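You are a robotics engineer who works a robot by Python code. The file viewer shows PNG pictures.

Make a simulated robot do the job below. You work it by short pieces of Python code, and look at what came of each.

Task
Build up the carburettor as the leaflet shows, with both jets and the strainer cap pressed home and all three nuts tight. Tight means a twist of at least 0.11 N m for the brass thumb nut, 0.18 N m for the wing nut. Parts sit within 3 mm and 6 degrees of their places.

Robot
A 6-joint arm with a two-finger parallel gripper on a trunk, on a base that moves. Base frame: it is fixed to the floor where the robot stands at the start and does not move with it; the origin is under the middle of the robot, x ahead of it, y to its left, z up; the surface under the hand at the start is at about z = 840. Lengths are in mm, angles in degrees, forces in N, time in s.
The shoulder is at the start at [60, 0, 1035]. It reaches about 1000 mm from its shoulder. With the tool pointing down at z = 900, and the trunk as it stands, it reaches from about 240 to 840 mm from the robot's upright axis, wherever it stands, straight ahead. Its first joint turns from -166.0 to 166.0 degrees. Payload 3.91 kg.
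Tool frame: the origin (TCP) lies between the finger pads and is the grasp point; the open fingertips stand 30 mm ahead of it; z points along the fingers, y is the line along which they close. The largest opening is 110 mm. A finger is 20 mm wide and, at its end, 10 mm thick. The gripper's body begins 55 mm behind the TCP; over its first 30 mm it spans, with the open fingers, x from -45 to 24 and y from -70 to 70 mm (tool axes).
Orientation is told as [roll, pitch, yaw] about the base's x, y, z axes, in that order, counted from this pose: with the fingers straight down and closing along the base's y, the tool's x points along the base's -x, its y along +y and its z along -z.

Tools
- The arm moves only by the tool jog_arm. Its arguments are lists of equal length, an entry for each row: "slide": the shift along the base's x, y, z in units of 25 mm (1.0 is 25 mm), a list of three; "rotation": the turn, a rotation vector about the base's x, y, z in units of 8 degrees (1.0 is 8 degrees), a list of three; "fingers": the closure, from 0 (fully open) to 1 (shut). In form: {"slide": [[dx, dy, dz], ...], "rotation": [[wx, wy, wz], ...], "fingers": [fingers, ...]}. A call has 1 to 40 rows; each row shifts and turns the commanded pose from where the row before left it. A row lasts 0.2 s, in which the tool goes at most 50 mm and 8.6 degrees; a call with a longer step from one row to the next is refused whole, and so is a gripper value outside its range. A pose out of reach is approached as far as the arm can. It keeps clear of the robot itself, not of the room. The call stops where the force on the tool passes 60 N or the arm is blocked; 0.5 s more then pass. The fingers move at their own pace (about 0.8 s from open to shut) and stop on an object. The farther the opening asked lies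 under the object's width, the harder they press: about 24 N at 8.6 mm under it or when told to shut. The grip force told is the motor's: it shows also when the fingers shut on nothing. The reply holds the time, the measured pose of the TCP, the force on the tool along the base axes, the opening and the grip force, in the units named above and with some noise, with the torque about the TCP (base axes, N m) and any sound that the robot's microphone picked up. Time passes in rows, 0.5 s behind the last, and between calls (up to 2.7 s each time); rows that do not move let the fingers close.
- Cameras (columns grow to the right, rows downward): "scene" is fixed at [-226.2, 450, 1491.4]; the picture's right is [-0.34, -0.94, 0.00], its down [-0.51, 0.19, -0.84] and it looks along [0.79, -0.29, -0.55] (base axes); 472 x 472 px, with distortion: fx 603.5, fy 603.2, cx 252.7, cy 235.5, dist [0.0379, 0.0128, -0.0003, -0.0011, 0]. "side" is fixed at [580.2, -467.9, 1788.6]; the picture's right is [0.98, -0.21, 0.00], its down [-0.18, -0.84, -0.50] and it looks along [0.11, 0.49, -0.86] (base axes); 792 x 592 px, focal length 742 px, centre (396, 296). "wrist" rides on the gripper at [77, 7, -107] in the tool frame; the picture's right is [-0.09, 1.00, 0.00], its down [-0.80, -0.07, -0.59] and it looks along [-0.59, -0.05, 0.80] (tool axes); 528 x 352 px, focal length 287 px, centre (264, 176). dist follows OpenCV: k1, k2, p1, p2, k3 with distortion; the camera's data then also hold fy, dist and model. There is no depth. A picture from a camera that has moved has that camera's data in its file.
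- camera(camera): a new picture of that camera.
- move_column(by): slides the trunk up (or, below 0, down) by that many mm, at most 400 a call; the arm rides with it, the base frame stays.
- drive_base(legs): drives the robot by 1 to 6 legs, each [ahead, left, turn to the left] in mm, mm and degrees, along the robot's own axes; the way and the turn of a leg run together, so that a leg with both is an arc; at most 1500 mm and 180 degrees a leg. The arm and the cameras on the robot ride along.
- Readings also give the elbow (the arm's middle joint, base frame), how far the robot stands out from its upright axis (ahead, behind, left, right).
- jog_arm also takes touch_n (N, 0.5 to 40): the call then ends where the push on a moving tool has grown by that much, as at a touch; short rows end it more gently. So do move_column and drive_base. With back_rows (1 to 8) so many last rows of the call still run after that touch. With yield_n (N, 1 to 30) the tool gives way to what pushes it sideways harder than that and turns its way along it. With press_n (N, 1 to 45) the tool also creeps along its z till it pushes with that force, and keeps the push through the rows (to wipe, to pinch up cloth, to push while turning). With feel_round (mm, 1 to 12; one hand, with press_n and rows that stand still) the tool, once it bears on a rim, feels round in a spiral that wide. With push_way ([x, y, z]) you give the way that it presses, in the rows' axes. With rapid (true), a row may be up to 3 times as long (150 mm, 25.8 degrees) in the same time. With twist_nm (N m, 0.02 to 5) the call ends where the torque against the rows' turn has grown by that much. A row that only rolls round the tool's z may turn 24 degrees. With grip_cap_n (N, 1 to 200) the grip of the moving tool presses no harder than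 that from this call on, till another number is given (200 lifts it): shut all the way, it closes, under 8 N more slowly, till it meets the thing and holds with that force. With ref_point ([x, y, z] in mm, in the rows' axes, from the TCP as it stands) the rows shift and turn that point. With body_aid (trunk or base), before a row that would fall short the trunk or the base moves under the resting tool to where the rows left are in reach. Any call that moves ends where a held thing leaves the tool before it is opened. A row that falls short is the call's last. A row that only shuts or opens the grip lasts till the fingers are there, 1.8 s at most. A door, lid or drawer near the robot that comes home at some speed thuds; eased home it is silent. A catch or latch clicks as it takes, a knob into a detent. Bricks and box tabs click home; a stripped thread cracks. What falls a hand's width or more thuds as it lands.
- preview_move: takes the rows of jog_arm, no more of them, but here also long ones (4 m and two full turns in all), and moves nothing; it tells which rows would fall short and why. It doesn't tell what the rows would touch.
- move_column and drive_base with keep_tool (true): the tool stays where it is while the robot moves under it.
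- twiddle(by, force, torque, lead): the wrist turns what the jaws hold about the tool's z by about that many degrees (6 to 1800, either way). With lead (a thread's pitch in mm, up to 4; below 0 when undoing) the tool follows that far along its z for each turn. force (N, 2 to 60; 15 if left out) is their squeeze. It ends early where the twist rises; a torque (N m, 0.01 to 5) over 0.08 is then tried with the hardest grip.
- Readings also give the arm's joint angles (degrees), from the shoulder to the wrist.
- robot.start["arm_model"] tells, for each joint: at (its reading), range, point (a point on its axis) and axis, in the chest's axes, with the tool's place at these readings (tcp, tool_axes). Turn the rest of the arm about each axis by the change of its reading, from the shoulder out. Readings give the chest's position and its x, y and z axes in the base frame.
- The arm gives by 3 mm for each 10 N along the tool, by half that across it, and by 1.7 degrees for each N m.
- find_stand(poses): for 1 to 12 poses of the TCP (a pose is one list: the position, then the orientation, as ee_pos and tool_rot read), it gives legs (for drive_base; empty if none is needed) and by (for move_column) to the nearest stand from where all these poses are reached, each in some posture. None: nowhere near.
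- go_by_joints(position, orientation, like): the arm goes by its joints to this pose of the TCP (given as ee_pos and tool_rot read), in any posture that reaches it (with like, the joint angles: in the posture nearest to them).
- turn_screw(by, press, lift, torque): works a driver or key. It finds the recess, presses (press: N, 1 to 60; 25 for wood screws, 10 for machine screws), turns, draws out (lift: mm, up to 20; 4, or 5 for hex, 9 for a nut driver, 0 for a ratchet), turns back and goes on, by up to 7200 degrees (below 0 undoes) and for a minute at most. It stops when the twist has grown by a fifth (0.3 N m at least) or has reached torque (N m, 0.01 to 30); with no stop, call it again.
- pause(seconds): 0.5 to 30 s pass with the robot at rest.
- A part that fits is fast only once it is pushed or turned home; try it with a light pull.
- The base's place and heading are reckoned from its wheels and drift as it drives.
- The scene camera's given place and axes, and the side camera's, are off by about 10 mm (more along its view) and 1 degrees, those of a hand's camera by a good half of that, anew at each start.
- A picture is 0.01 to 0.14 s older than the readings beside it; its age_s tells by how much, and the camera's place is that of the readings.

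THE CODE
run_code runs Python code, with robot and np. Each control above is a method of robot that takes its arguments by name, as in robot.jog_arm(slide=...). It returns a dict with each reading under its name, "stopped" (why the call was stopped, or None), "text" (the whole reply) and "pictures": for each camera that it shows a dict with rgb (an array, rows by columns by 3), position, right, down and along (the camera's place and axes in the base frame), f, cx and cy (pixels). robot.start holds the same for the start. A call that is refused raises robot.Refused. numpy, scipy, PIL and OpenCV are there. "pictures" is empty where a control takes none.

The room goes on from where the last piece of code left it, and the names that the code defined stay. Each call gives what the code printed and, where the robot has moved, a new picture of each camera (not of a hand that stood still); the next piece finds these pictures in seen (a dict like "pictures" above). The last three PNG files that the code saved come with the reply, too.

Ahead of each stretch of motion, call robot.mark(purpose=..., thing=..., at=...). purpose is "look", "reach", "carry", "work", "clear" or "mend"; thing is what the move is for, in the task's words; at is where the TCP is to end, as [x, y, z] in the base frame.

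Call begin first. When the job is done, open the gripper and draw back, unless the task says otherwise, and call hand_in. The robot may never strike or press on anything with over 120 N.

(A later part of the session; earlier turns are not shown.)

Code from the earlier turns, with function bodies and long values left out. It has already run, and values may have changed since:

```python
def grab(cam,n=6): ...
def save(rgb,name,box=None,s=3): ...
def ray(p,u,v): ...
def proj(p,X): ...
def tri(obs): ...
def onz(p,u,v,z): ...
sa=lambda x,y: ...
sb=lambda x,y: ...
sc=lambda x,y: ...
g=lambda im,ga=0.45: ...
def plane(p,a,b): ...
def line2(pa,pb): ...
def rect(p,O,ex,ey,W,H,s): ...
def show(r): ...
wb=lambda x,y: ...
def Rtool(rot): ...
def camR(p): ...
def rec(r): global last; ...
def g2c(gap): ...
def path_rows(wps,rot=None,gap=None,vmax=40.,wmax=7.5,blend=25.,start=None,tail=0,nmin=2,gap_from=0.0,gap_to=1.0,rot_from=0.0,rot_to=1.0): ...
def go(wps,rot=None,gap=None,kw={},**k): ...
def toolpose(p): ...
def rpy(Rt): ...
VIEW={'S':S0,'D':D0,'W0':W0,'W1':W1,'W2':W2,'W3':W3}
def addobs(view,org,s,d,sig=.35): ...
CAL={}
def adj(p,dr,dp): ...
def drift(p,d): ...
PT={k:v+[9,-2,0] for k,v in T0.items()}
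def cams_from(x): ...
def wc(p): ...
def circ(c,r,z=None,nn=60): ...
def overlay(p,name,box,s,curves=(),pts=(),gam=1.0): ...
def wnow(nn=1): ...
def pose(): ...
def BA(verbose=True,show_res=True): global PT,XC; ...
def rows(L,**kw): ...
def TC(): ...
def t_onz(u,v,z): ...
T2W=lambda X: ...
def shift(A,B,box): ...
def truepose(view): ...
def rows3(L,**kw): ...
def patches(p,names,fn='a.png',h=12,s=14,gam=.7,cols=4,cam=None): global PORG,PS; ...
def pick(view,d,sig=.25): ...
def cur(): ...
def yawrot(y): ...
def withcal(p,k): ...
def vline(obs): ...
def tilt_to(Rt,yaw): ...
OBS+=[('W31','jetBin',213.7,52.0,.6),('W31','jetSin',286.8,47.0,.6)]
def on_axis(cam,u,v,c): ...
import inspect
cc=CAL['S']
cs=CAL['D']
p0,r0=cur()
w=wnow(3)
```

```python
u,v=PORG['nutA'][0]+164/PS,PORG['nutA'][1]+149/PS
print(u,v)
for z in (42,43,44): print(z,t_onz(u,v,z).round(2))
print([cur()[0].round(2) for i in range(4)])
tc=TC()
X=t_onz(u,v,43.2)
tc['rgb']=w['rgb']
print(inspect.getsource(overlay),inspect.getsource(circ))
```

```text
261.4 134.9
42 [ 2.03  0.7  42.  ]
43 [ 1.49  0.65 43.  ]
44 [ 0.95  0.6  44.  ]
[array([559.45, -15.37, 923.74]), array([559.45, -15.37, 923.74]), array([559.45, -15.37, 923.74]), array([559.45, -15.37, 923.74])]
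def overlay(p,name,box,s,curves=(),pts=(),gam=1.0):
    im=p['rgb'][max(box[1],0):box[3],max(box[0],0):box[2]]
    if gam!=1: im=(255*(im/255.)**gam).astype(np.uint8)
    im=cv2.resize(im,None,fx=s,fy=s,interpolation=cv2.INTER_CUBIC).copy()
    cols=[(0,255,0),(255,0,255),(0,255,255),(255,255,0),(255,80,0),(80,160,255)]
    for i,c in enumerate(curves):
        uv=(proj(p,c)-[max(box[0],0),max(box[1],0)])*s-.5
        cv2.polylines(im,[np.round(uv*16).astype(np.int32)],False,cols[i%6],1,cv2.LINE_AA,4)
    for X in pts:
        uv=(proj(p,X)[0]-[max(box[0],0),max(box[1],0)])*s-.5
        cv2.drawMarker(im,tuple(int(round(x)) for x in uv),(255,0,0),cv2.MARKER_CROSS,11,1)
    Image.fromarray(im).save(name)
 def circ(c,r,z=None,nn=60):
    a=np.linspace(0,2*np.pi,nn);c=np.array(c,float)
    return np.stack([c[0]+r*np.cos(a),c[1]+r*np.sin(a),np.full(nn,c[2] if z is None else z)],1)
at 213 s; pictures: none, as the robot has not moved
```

```python
c=dict(CAL['W43']);c['rgb']=VIEW['W43']['rgb']
C=[PT['studFtop'][0],PT['studFtop'][1],937.7]
overlay(c,'a.png',(236,126,286,176),18,[circ(C,9.5),circ(C,2.5),circ([C[0],C[1],929.7],9.5)],gam=.6)
X=t_onz(u,v,43.)
overlay(tc,'b.png',(236,104,286,154),18,[circ(X,9.5),circ(X,2.5),circ(X+[0,0,8],9.5)],gam=.8)
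```

```text
at 213 s; pictures: a.png, b.png
```

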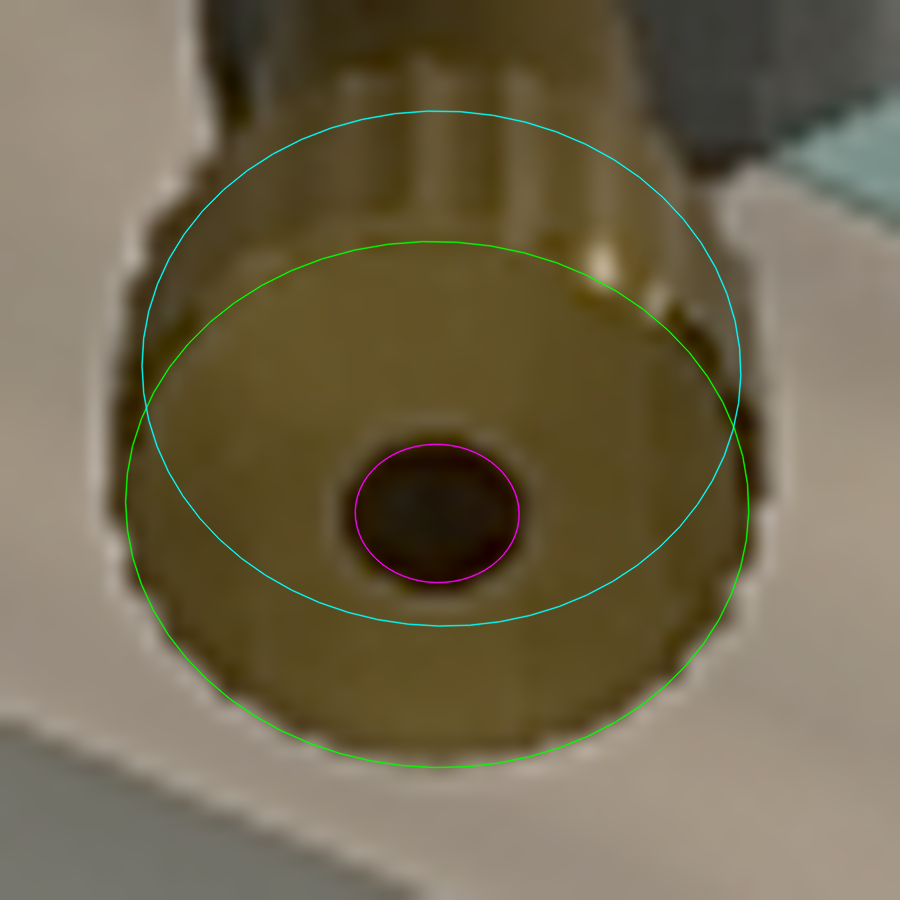

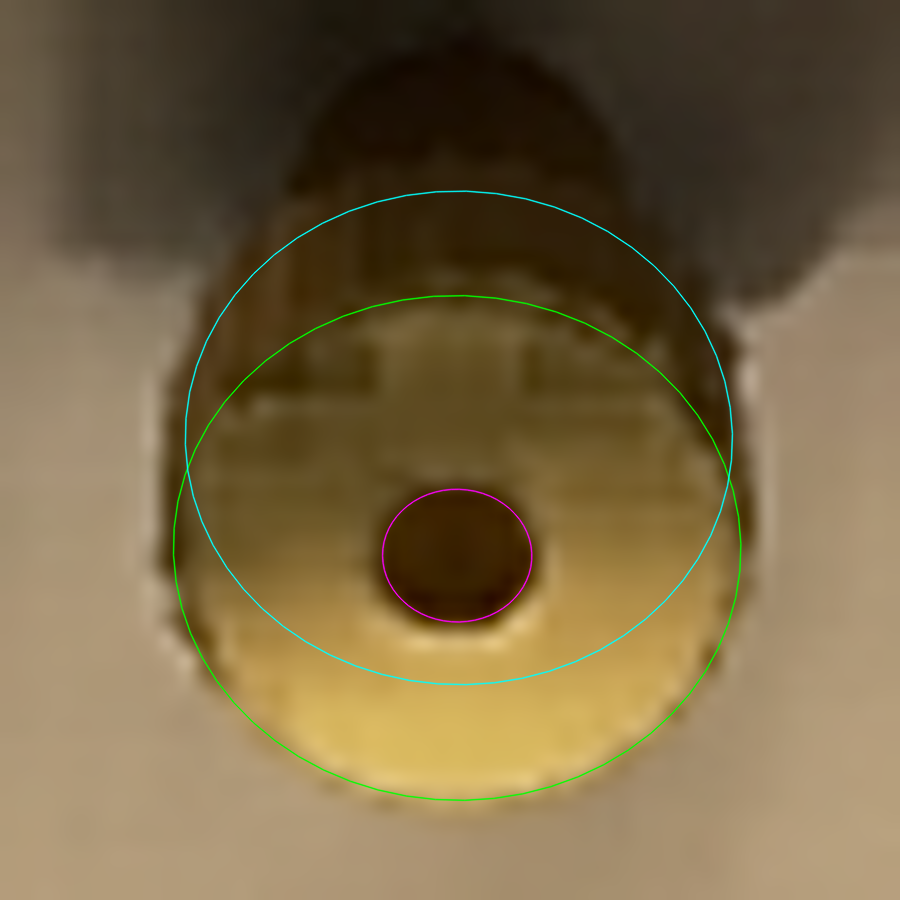

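```python
r=rows([(0.5,-0.9,-6,0,g2c(30)),(0.25,-0.5,-8,0,None),(0,0,-5,0,None),(0,0,-2.3,0,None)])
w=wnow(3);VIEW['W46']=w
pose()
tc=TC();tc['rgb']=w['rgb']
X=np.array([0,0,21.7])
overlay(tc,'b.png',(236,126,286,176),18,[circ(X,9.5),circ(X,2.5)],gam=.7)
```

```text
{'stopped': None, 'clock': 213.7, 'ee_pos': [560.6, -16.3, 902.1], 'tool_rot': [0.1, 0.1, 140.0], 'contact_force': [-0.2, -0.2, 0.3], 'torque': [-0.01, 0.02, 0.04], 'finger_gap': 30.3, 'finger_force': 0.1}
    joint angles: [-33.8, 47.0, 0.0, 106.6, -0.1, 26.5, -77.2] | joints allow a turn about the tool's z of: [250.0, -90.0]
   pose [560.58 -16.21 903.08] [ 1.700e-01 -3.000e-02  1.399e+02]
at 214 s; pictures: scene, wrist, side, b.png
```

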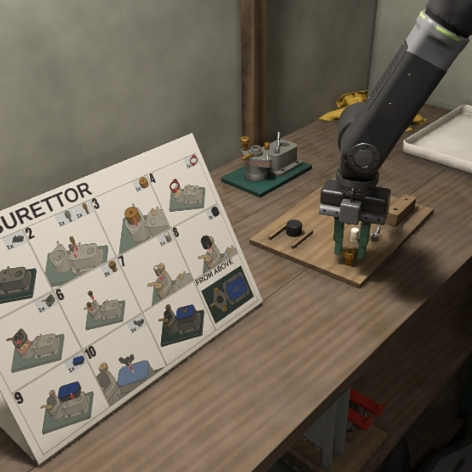

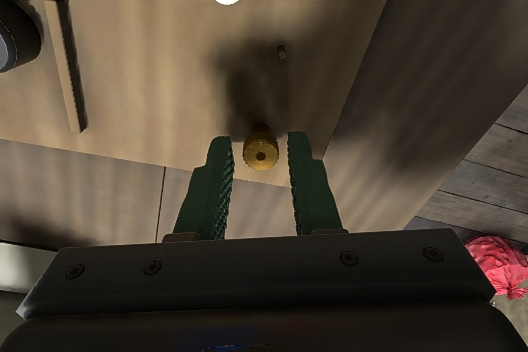

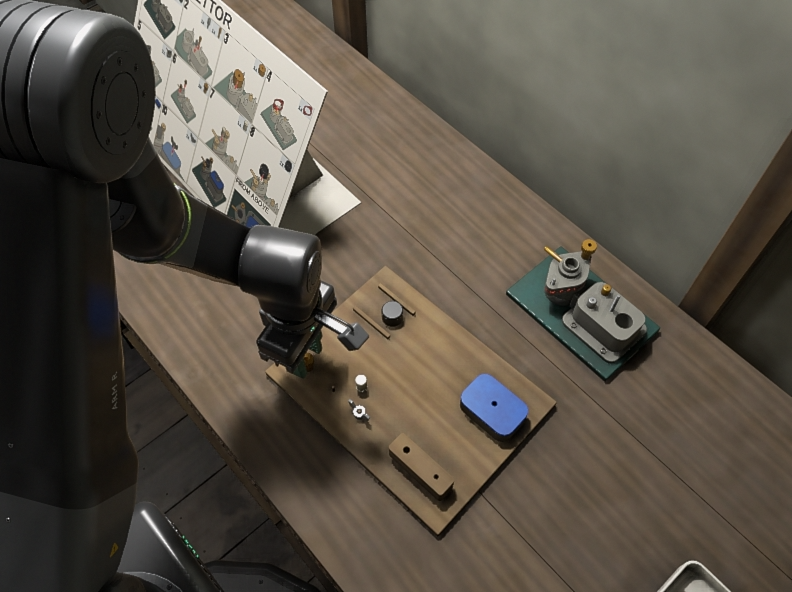

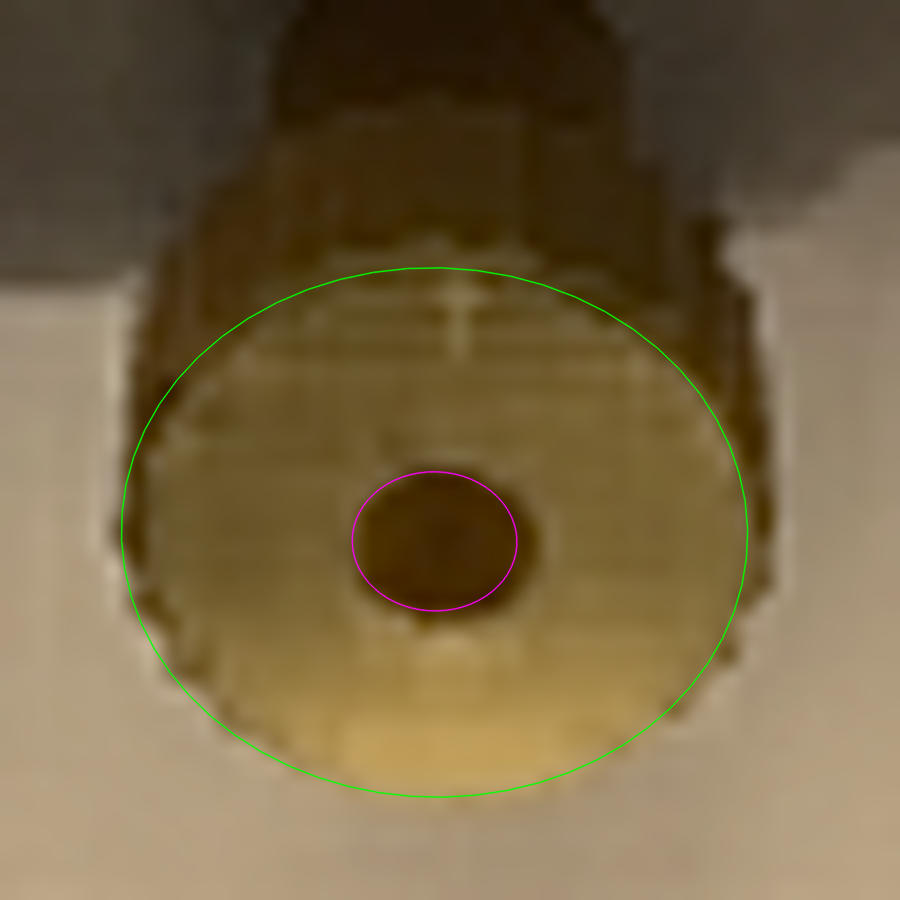

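```python
r=rows([(0,0,0,0,1.0)])
w=wnow(2);VIEW['W47']=w
if 16<r['finger_gap']<22:
    robot.mark(purpose='carry',thing='second brass thumb nut',at=[912,5,963])
    p0=np.array([560.2,-16.2,902.4])
    r=go([[560.2,-16.2,945],[640,-11,990],[880,3,995],[911.8,4.9,976]],start=p0,rot=[0,0,140],blend=25)
    w=wnow(3);VIEW['W48']=w
    pose()
    patches(w,['studNtop','studtop','jetSin','jetBin','bolt1','bolt2','pl1','pl2','pl3'],h=12,s=13,cols=5)
    tc=TC();tc['rgb']=w['rgb']
    X=np.array([0,0,21.7])
    overlay(tc,'b.png',(226,96,296,176),12,[circ(X,9.5),circ(X,2.5),circ([0,0,50.3],6)],gam=.7)
```

```text
{'stopped': None, 'clock': 214.5, 'ee_pos': [560.6, -16.1, 902.4], 'tool_rot': [0.2, 0.0, 139.8], 'contact_force': [-0.4, -0.4, -0.5], 'torque': [-0.02, 0.02, 0.02], 'finger_gap': 19.0, 'finger_force': 24.3}
    mean force: [0.11, -0.09, 0.13] | joint angles: [-33.8, 46.9, 0.0, 106.5, -0.1, 26.6, -77.1] | joints allow a turn about the tool's z of: [250.0, -90.0]
{'stopped': None, 'clock': 217.7, 'ee_pos': [913.0, 3.9, 976.4], 'tool_rot': [0.0, -0.3, 140.0], 'contact_force': [0.3, 0.1, -0.4], 'torque': [-0.01, 0.02, -0.01], 'finger_gap': 19.0, 'finger_force': 23.9}
    joint angles: [-6.5, 63.3, 0.0, 48.0, 0.3, 68.7, -104.6] | joints allow a turn about the tool's z of: [270.0, -60.0]
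   pose [913.49   2.97 976.68] [ 1.0000e-02 -3.4000e-01  1.3989e+02]
at 218 s; pictures: scene, wrist, side, a.png, b.png
```

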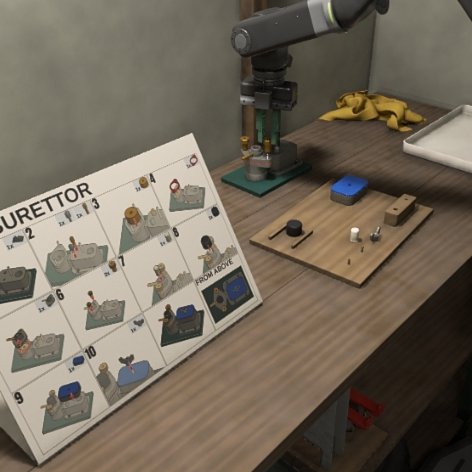

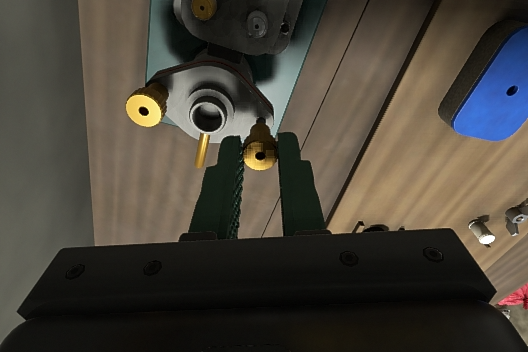

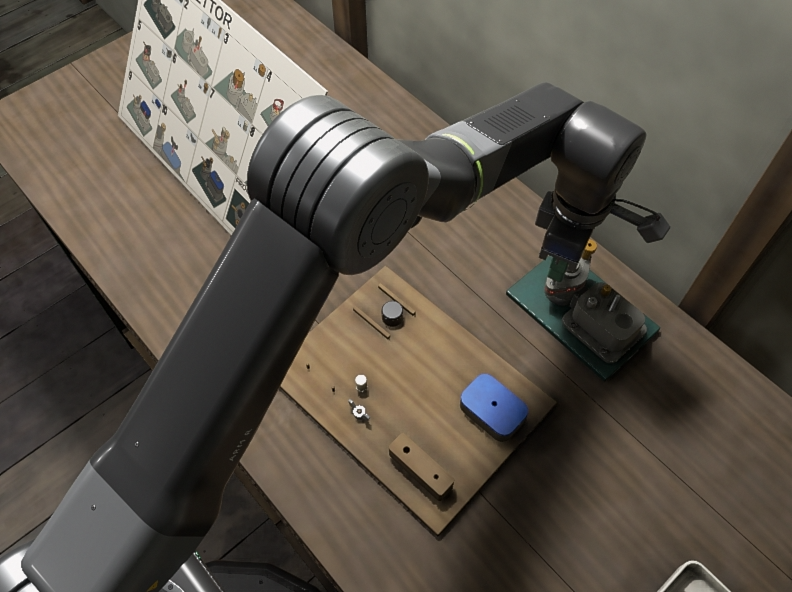

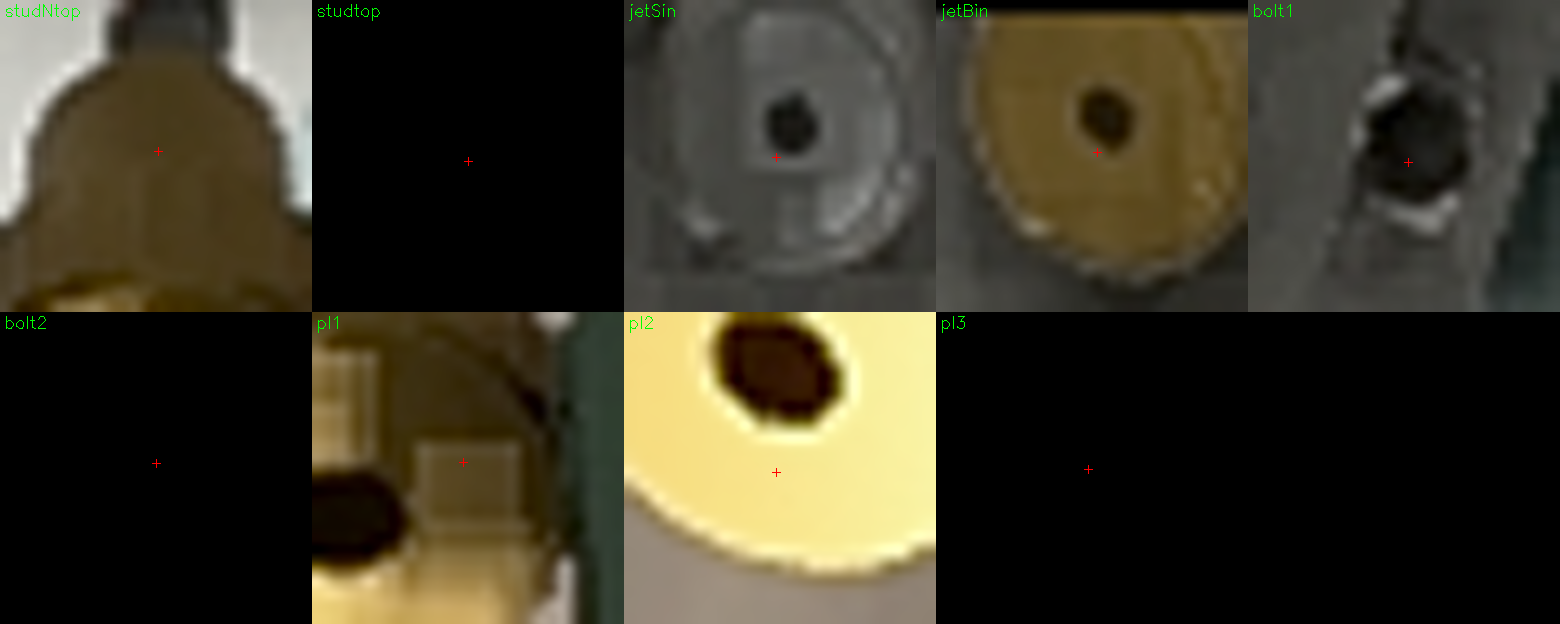

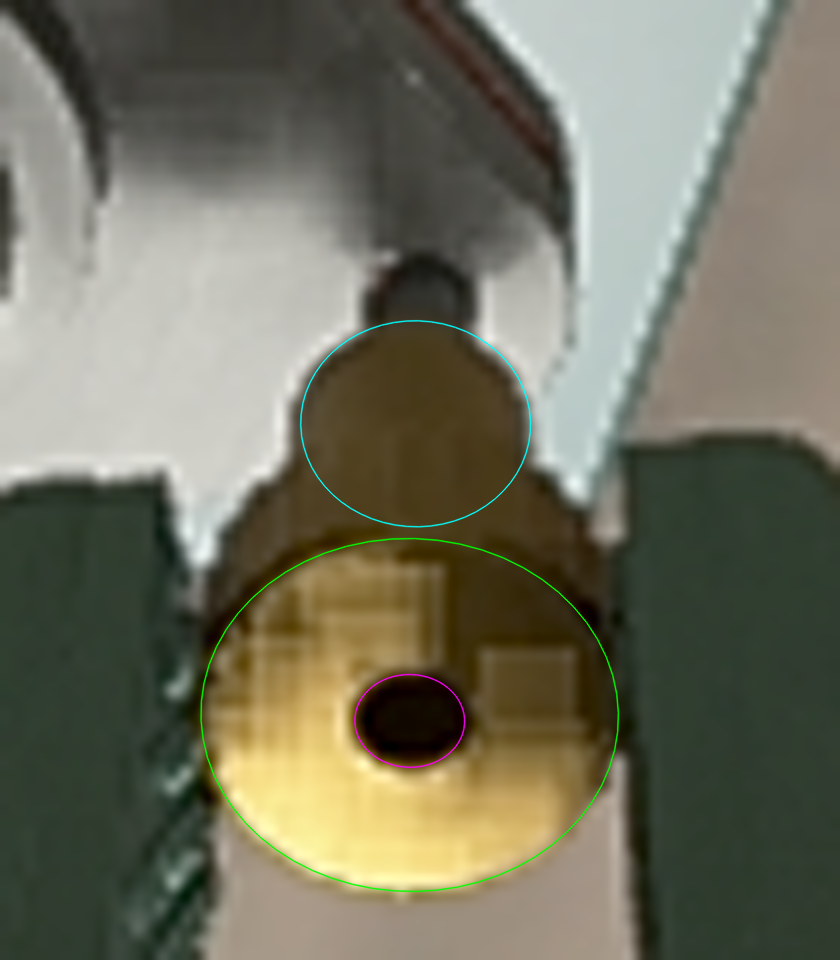

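```python
pick('W48',{'jetSin':(792,125),'jetBin':(1107,120),'bolt1':(1418,143)})
OBS.append(('W48','nutFtop',PORG['pl2'][0]+778/PS,PORG['pl2'][1]+370/PS,.25))
for k,(x,y) in {'nutFtop':(520,459),'studNtop':(87,125),'jetSin':(79,459),'bolt1':(62,250),'studtop':(66,679)}.items(): OBS.append(('W44',k,130+x/4,40+y/4,.35))
PT['nutFtop']=np.array([971.8,37.6,936.7])
BA(['nutFtop','studFtop','studNtop'],True)
p,Rt=truepose('W48');print(p.round(2),np.round(rpy(Rt),2))
print('nut bottom',T2W([0,0,50.3]).round(2))
c=dict(CAL['W48']);c['rgb']=w['rgb']
S=PT['studNtop']
overlay(c,'b.png',(176,76,296,176),9,[circ(S,2.5,908.4),circ(S,2.5),circ([942,21.2,924.5],10.5),circ([942,21.2,924.5],8.8)],gam=.7)
```

```text
mount [-0.12  0.47 -0.54  0.81 -2.69 -8.67] [0.06 0.05 0.05 0.18 0.36 0.52] drift [ 6.29 -5.58 -0.39 -0.51  0.24  0.04] fing [-0.76  1.13 -0.82  0.07] cost 141.5 n 491
  res D tray_c2 [-0.3 -1.1]
  res W1 pl1 [-1.7  0.2]
  res W2 pl1 [-1.1  0.4]
  res S float2 [-1.5  1.2]
  res W44 studtop [-0.1  1.4]
nutFtop [971.8  37.4 937.8] [0.3 0.3 0.6]
studFtop [971.8  37.5 919.7] [0.3 0.3 0.5]
studNtop [911.7   4.8 919.9] [0.2 0.2 0.5]
[913.49   3.42 977.41] [ 1.0000e-02 -3.5000e-01  1.3989e+02]
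nut bottom [913.25   3.61 927.12]
at 218 s; pictures: b.png
```

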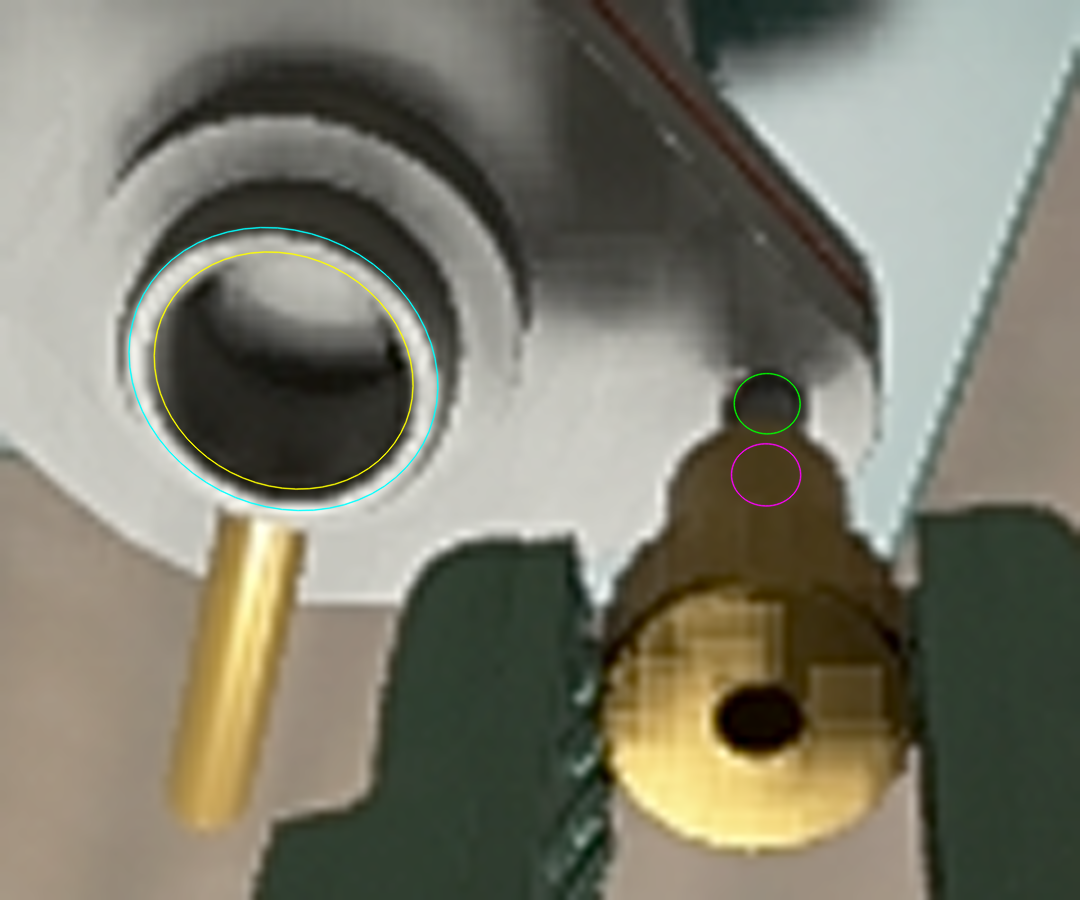

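```python
N=PT['nutFtop']
overlay(c,'a.png',(116,66,186,136),14,[circ(N,9.5),circ(N,6,908.4),circ(N,6,909.4)],gam=.6)
save(g(w['rgb'],.6),'b.png',(116,66,186,136),14)
sc=grab('scene',8)
save(g(sc['rgb'],.7),'c.png',(225,125,305,185),13)
```

```text
at 218 s; pictures: a.png, b.png, c.png
```

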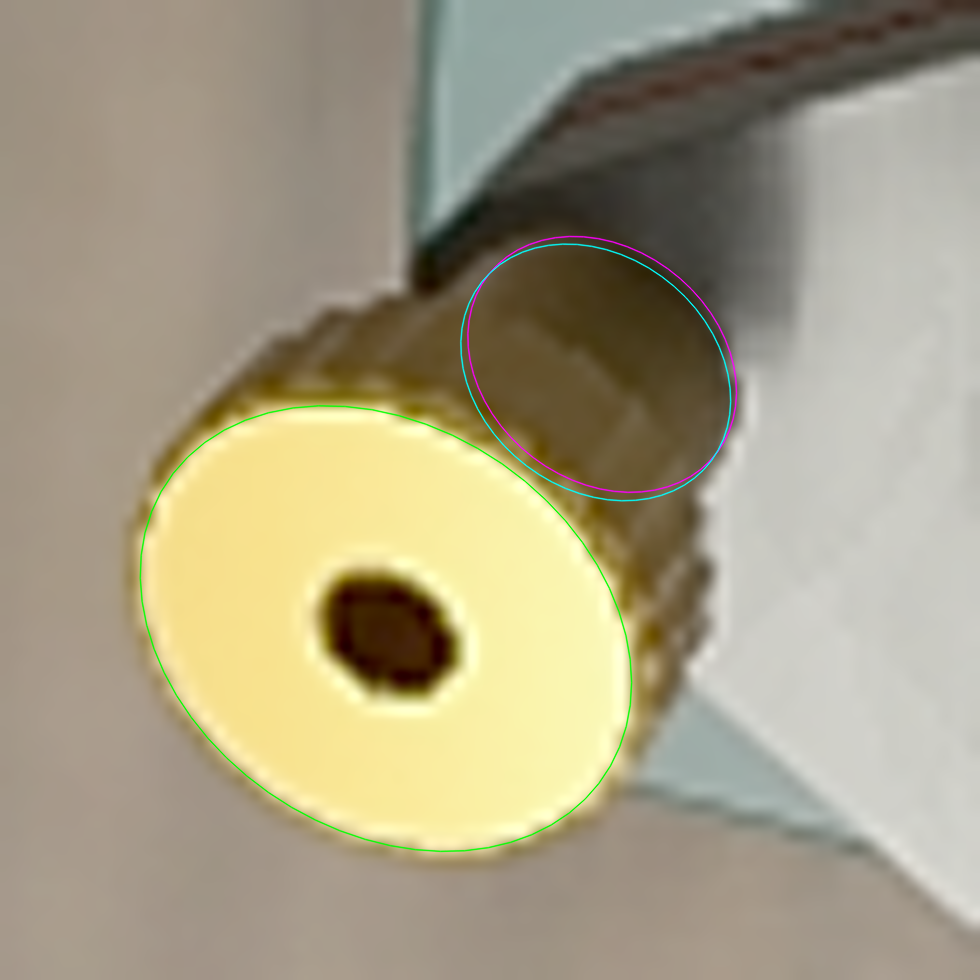

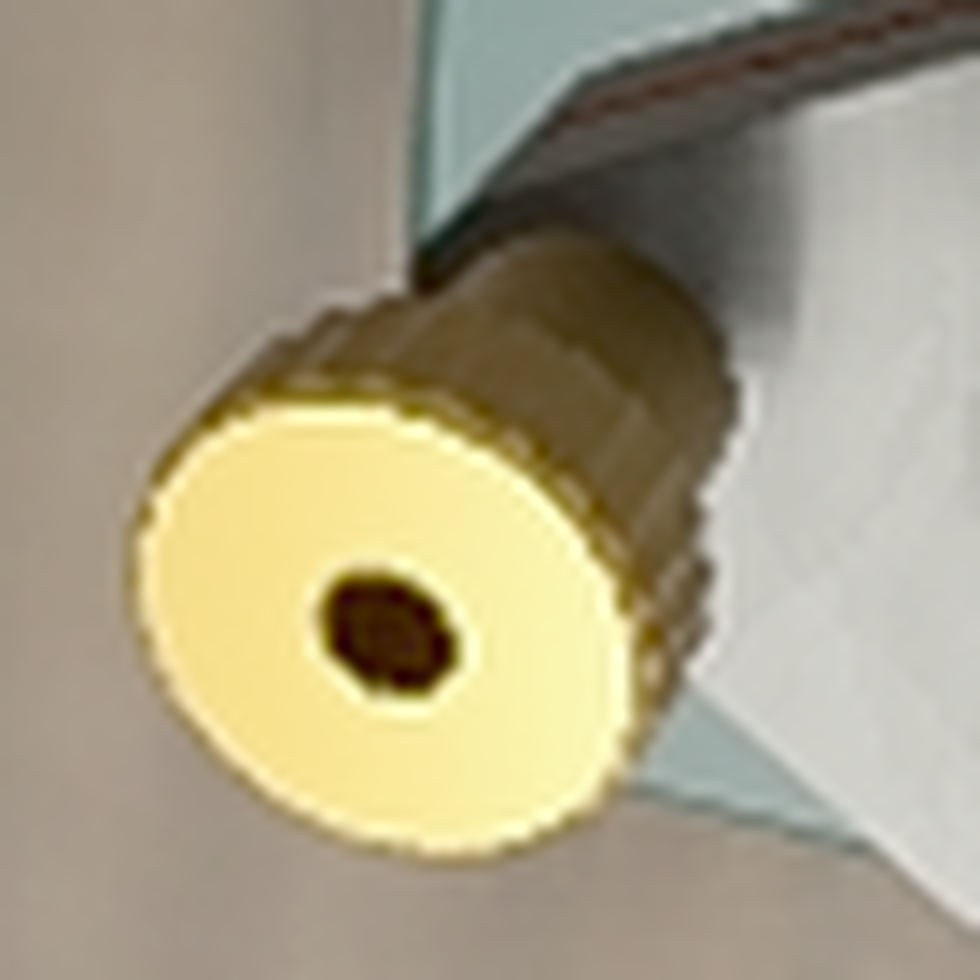

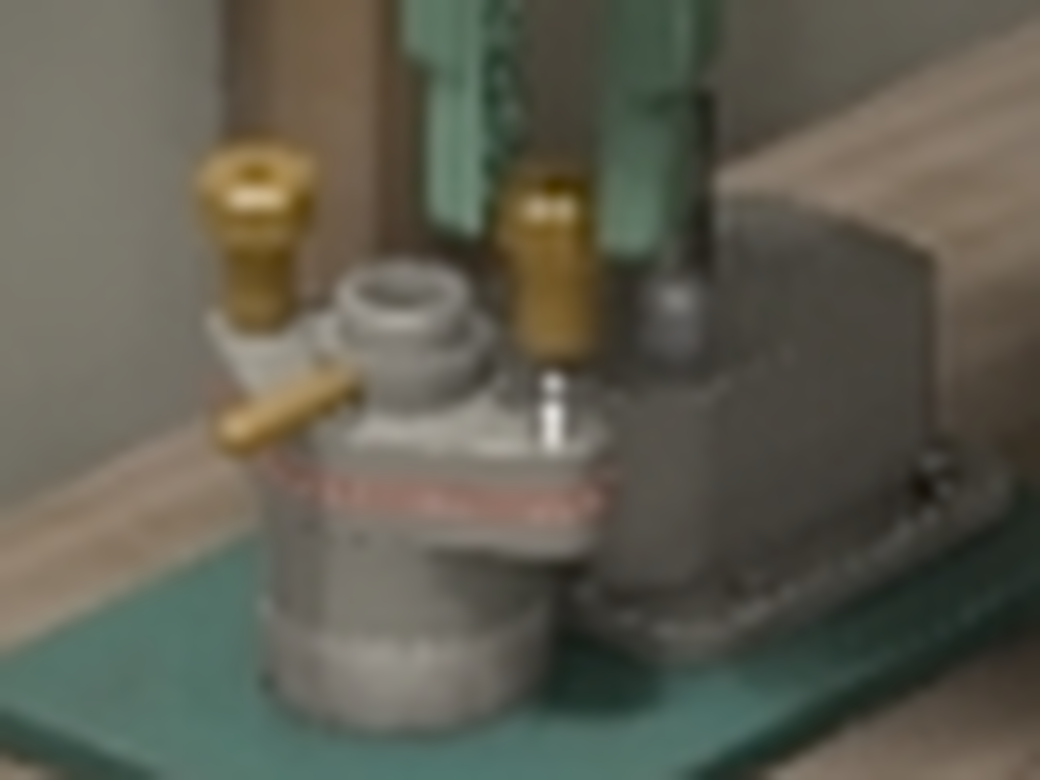

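```python
rv=tilt_to(Rt,140);print(rv)
r=rows3([((-1.4,1.4,-3),rv,None),((0,0,-2.5),(0,0,0),None),((0,0,-2),(0,0,0),None),((0,0,-1.5),(0,0,0),None),((0,0,-1.5),(0,0,0),None),((0,0,-1.5),(0,0,0),None),((0,0,-1.5),(0,0,0),None)],touch_n=3)
w=wnow(3);VIEW['W49']=w
pose()
patches(w,['jetSin','jetBin','bolt1','nutFtop'],h=12,s=13,cols=4)
tc=TC();tc['rgb']=w['rgb']
X=np.array([0,0,21.7])
overlay(tc,'b.png',(226,96,296,176),12,[circ(X,9.5),circ(X,2.5),circ([0,0,50.3],6)],gam=.7)
```

```text
[-0.21751549 -0.26996519  0.11386342]
{'stopped': "stopped in row 7: the force on the tool changed by as much as was asked; the commanded pose now lies on the row's line, as far along as the tool got", 'clock': 219.9, 'ee_pos': [912.1, 4.4, 963.8], 'tool_rot': [-0.1, 0.2, 140.5], 'contact_force': [-1.1, -1.3, -1.2], 'torque': [-0.04, 0.04, -0.01], 'finger_gap': 19.1, 'finger_force': 23.8}
    joint angles: [-6.8, 64.2, 0.0, 48.6, -0.2, 67.1, -104.7] | joints allow a turn about the tool's z of: [270.0, -60.0] | stopped in row 7: the force on the tool changed by as much as was asked; the commanded pose now lies on the row's line, as far along as the tool got
   pose [911.62   5.4  963.02] [1.0000e-02 7.0000e-02 1.4041e+02]
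at 220 s; pictures: scene, wrist, side, a.png, b.png
```

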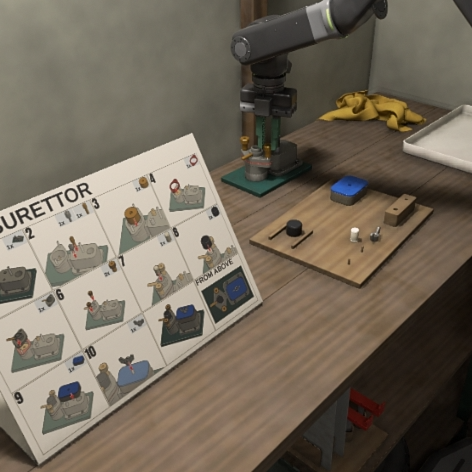

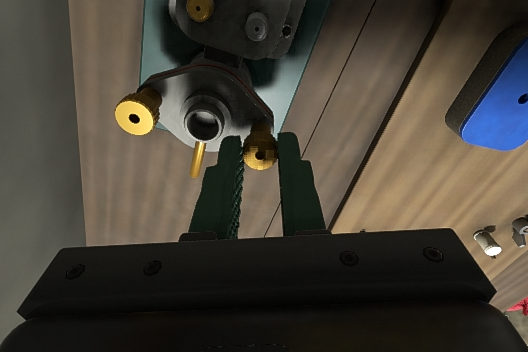

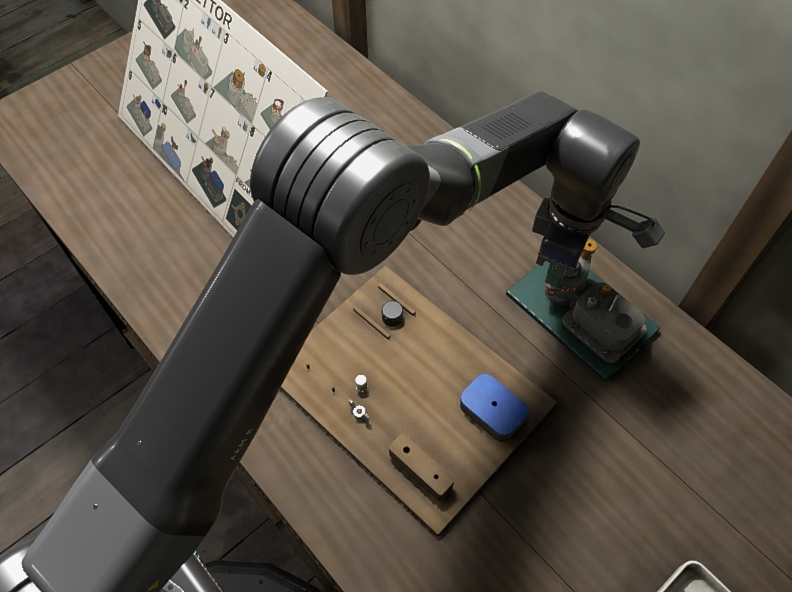

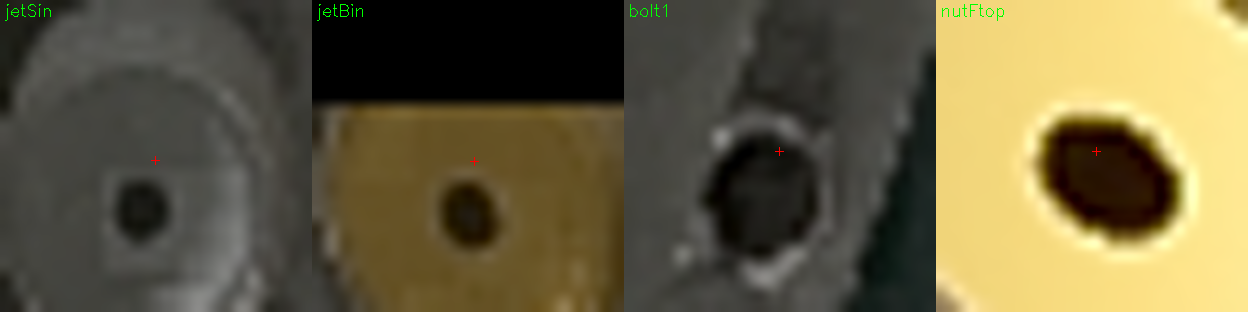

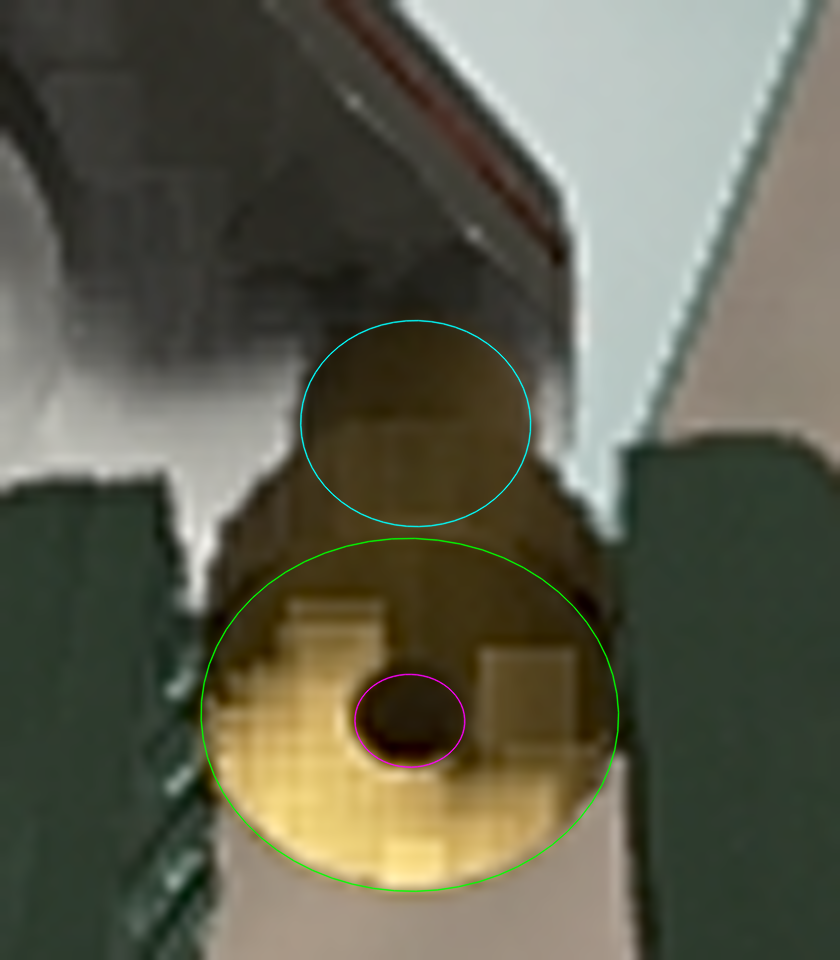

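```python
pick('W49',{'jetSin':(141,211),'jetBin':(470,215),'bolt1':(764,196),'nutFtop':(1109,178)})
BA(['nutFtop'],False)
p,Rt=truepose('W49');print(p.round(2),np.round(rpy(Rt),2))
robot.mark(purpose='work',thing='second brass thumb nut',at=[912,5,959])
r=rows([(0,0,0,-12,None)]+[(0,0,0,-23.5,None)]*10+[(0,0,0,-12,None)],press_n=4,twist_nm=0.08)
w=wnow(3);VIEW['W50']=w
pose()
tc=TC();tc['rgb']=w['rgb']
overlay(tc,'b.png',(226,96,296,176),12,[circ(X,9.5),circ(X,2.5),circ([0,0,50.3],6)],gam=.7)
```

```text
mount [-0.11  0.48 -0.54  0.79 -2.69 -8.66] [0.06 0.05 0.05 0.18 0.36 0.51] drift [ 6.28 -5.65 -0.39 -0.49  0.23  0.04] fing [-0.76  1.14 -0.77  0.06] cost 146.0 n 499
nutFtop [971.8  37.3 937.5] [0.3 0.3 0.6]
[912.19   4.4  963.55] [3.0000e-02 1.3000e-01 1.4043e+02]
{'stopped': None, 'clock': 223.1, 'ee_pos': [912.4, 5.1, 962.0], 'tool_rot': [-0.1, -0.1, -118.5], 'contact_force': [0.2, -0.7, 2.5], 'torque': [-0.03, -0.03, 0.04], 'finger_gap': 19.1, 'finger_force': 23.9}
    joint angles: [-6.7, 64.3, 0.0, 48.4, 0.1, 67.2, 154.1] | joints allow a turn about the tool's z of: [10.0, -320.0]
   pose [911.76   5.02 962.5 ] [-1.0000e-02 -3.0000e-02 -1.1853e+02]
at 223 s; pictures: scene, wrist, side, b.png
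```

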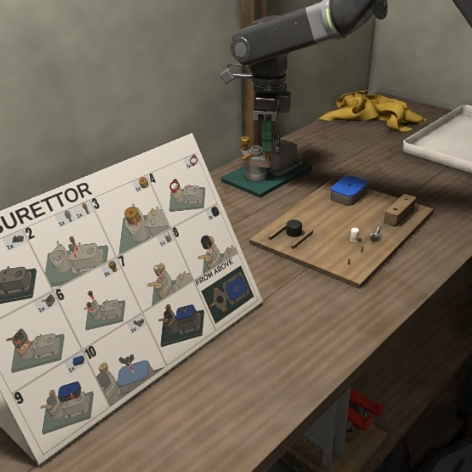

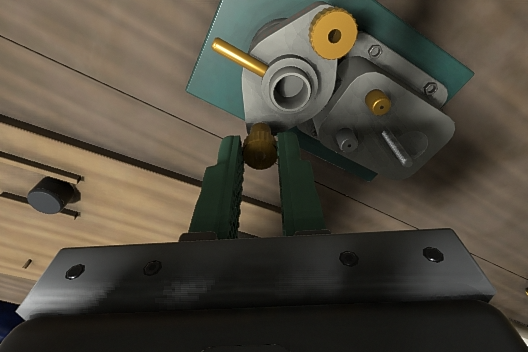

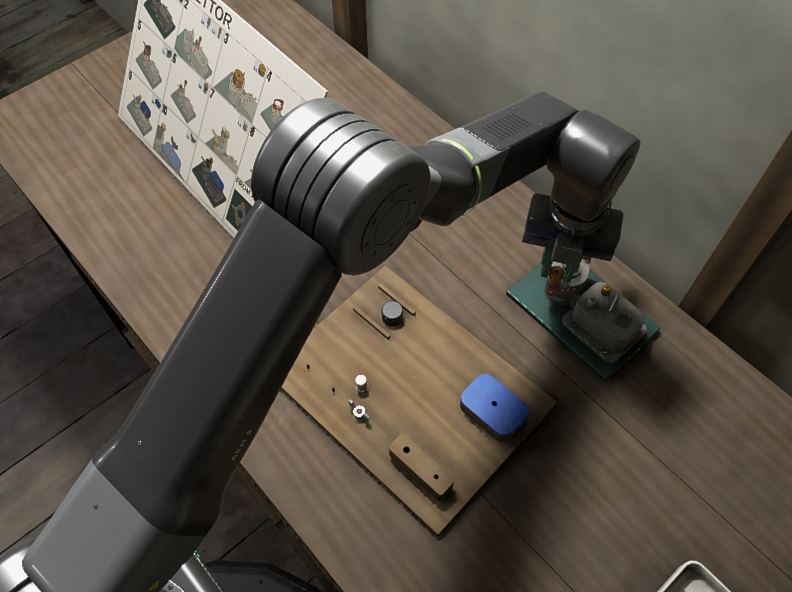

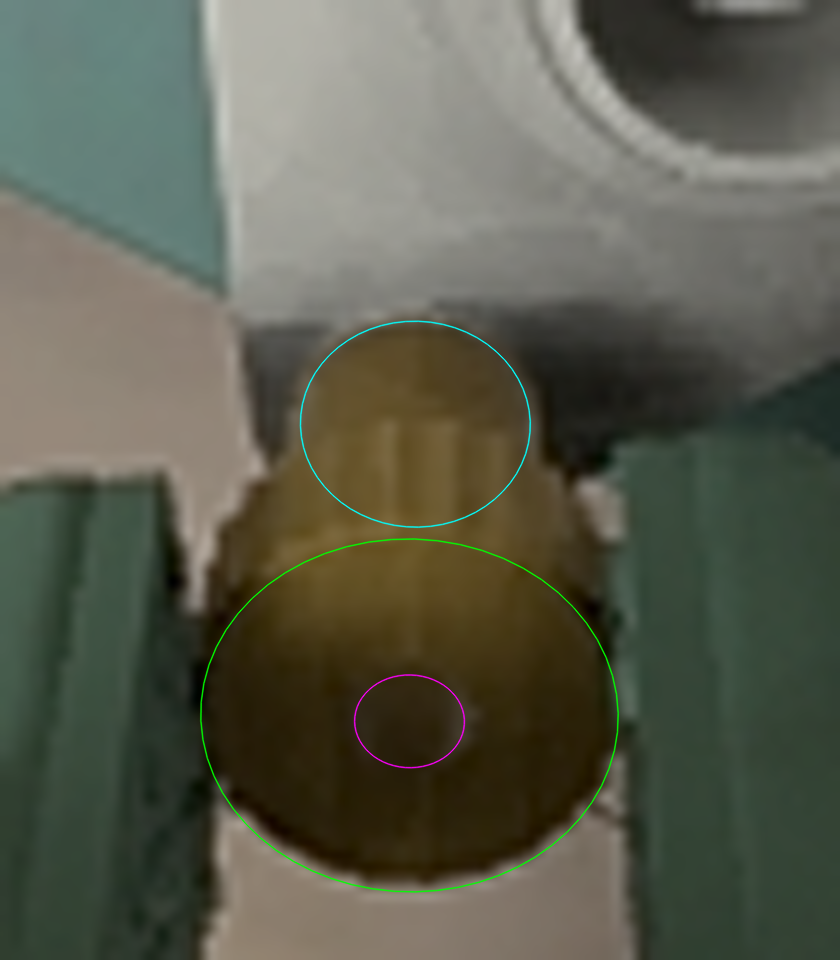

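```python
def stroke(gap_open,n=12,dz=-0.6,tw=0.07,up=0):
    r=rows([(0,0,0,0,g2c(gap_open))]+[(0,0,up,12,None)]+[(0,0,0,23.5,None)]*n+[(0,0,0,12,None)])
    if r['stopped']: return r
    r=rows([(0,0,0,0,1.0)]+[(0,0,dz/2,-12,None)]+[(0,0,0,-23.5,None)]*n+[(0,0,dz/2,-12,None)],twist_nm=tw)
    return r
try:
    for i in range(3):
        r=stroke(29,up=0.5 if i==0 else 0)
        if r['stopped']: break
except robot.Refused as e: print('refused',e)
w=wnow(3);VIEW['W51']=w
pose()
tc=TC();tc['rgb']=w['rgb']
overlay(tc,'b.png',(226,96,296,176),12,[circ(X,9.5),circ(X,2.5),circ([0,0,50.3],6)],gam=.55)
patches(w,['jetSin','jetBin','nutFtop','studtop'],h=12,s=13,cols=4)
```

```text
{'stopped': None, 'clock': 227.0, 'ee_pos': [912.7, 7.0, 963.5], 'tool_rot': [0.1, 0.0, -172.5], 'contact_force': [-0.5, -0.2, 0.6], 'torque': [-0.03, -0.02, 0.02], 'finger_gap': 29.1, 'finger_force': 0.1}
    joint angles: [-6.8, 64.4, 0.0, 48.2, -0.1, 67.3, -151.8] | joints allow a turn about the tool's z of: [320.0, -20.0]
{'stopped': None, 'clock': 230.9, 'ee_pos': [911.8, 5.3, 960.7], 'tool_rot': [-0.2, 0.2, -118.8], 'contact_force': [2.1, -1.2, 0.5], 'torque': [0.04, 0.01, -0.03], 'finger_gap': 18.4, 'finger_force': 24.2}
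    joint angles: [-6.7, 64.2, 0.0, 48.7, 0.3, 66.8, 154.3] | joints allow a turn about the tool's z of: [10.0, -320.0]
{'stopped': None, 'clock': 234.7, 'ee_pos': [912.4, 4.7, 962.2], 'tool_rot': [-0.1, -0.2, -172.6], 'contact_force': [-0.3, -0.7, 0.1], 'torque': [-0.03, 0.02, 0.0], 'finger_gap': 29.3, 'finger_force': 0.1}
    joint angles: [-6.7, 64.4, 0.0, 48.5, 0.1, 67.1, -151.8] | joints allow a turn about the tool's z of: [320.0, -20.0]
{'stopped': None, 'clock': 238.6, 'ee_pos': [912.4, 5.4, 960.8], 'tool_rot': [-0.2, 0.1, -118.7], 'contact_force': [-1.5, 0.6, 0.0], 'torque': [-0.01, -0.02, 0.06], 'finger_gap': 18.8, 'finger_force': 23.9}
    joint angles: [-6.6, 64.4, 0.0, 48.5, 0.3, 66.9, 154.1] | joints allow a turn about the tool's z of: [10.0, -320.0]
{'stopped': None, 'clock': 242.5, 'ee_pos': [912.0, 5.3, 961.4], 'tool_rot': [-0.1, 0.0, -172.5], 'contact_force': [1.0, 0.0, 0.0], 'torque': [-0.02, -0.02, 0.05], 'finger_gap': 29.3, 'finger_force': 0.0}
    joint angles: [-6.8, 64.4, 0.0, 48.5, 0.1, 67.0, -151.8] | joints allow a turn about the tool's z of: [320.0, -20.0]
{'stopped': None, 'clock': 246.4, 'ee_pos': [912.3, 5.8, 960.6], 'tool_rot': [-0.3, 0.0, -118.8], 'contact_force': [0.1, -0.1, 3.3], 'torque': [0.05, -0.05, 0.0], 'finger_gap': 18.3, 'finger_force': 23.8}
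    joint angles: [-6.6, 64.6, 0.0, 48.2, 0.4, 67.3, 154.2] | joints allow a turn about the tool's z of: [10.0, -320.0]
   pose [912.15   6.47 960.63] [-4.5000e-01  1.0000e-02 -1.1881e+02]
at 246 s; pictures: scene, wrist, side, b.png, a.png
```

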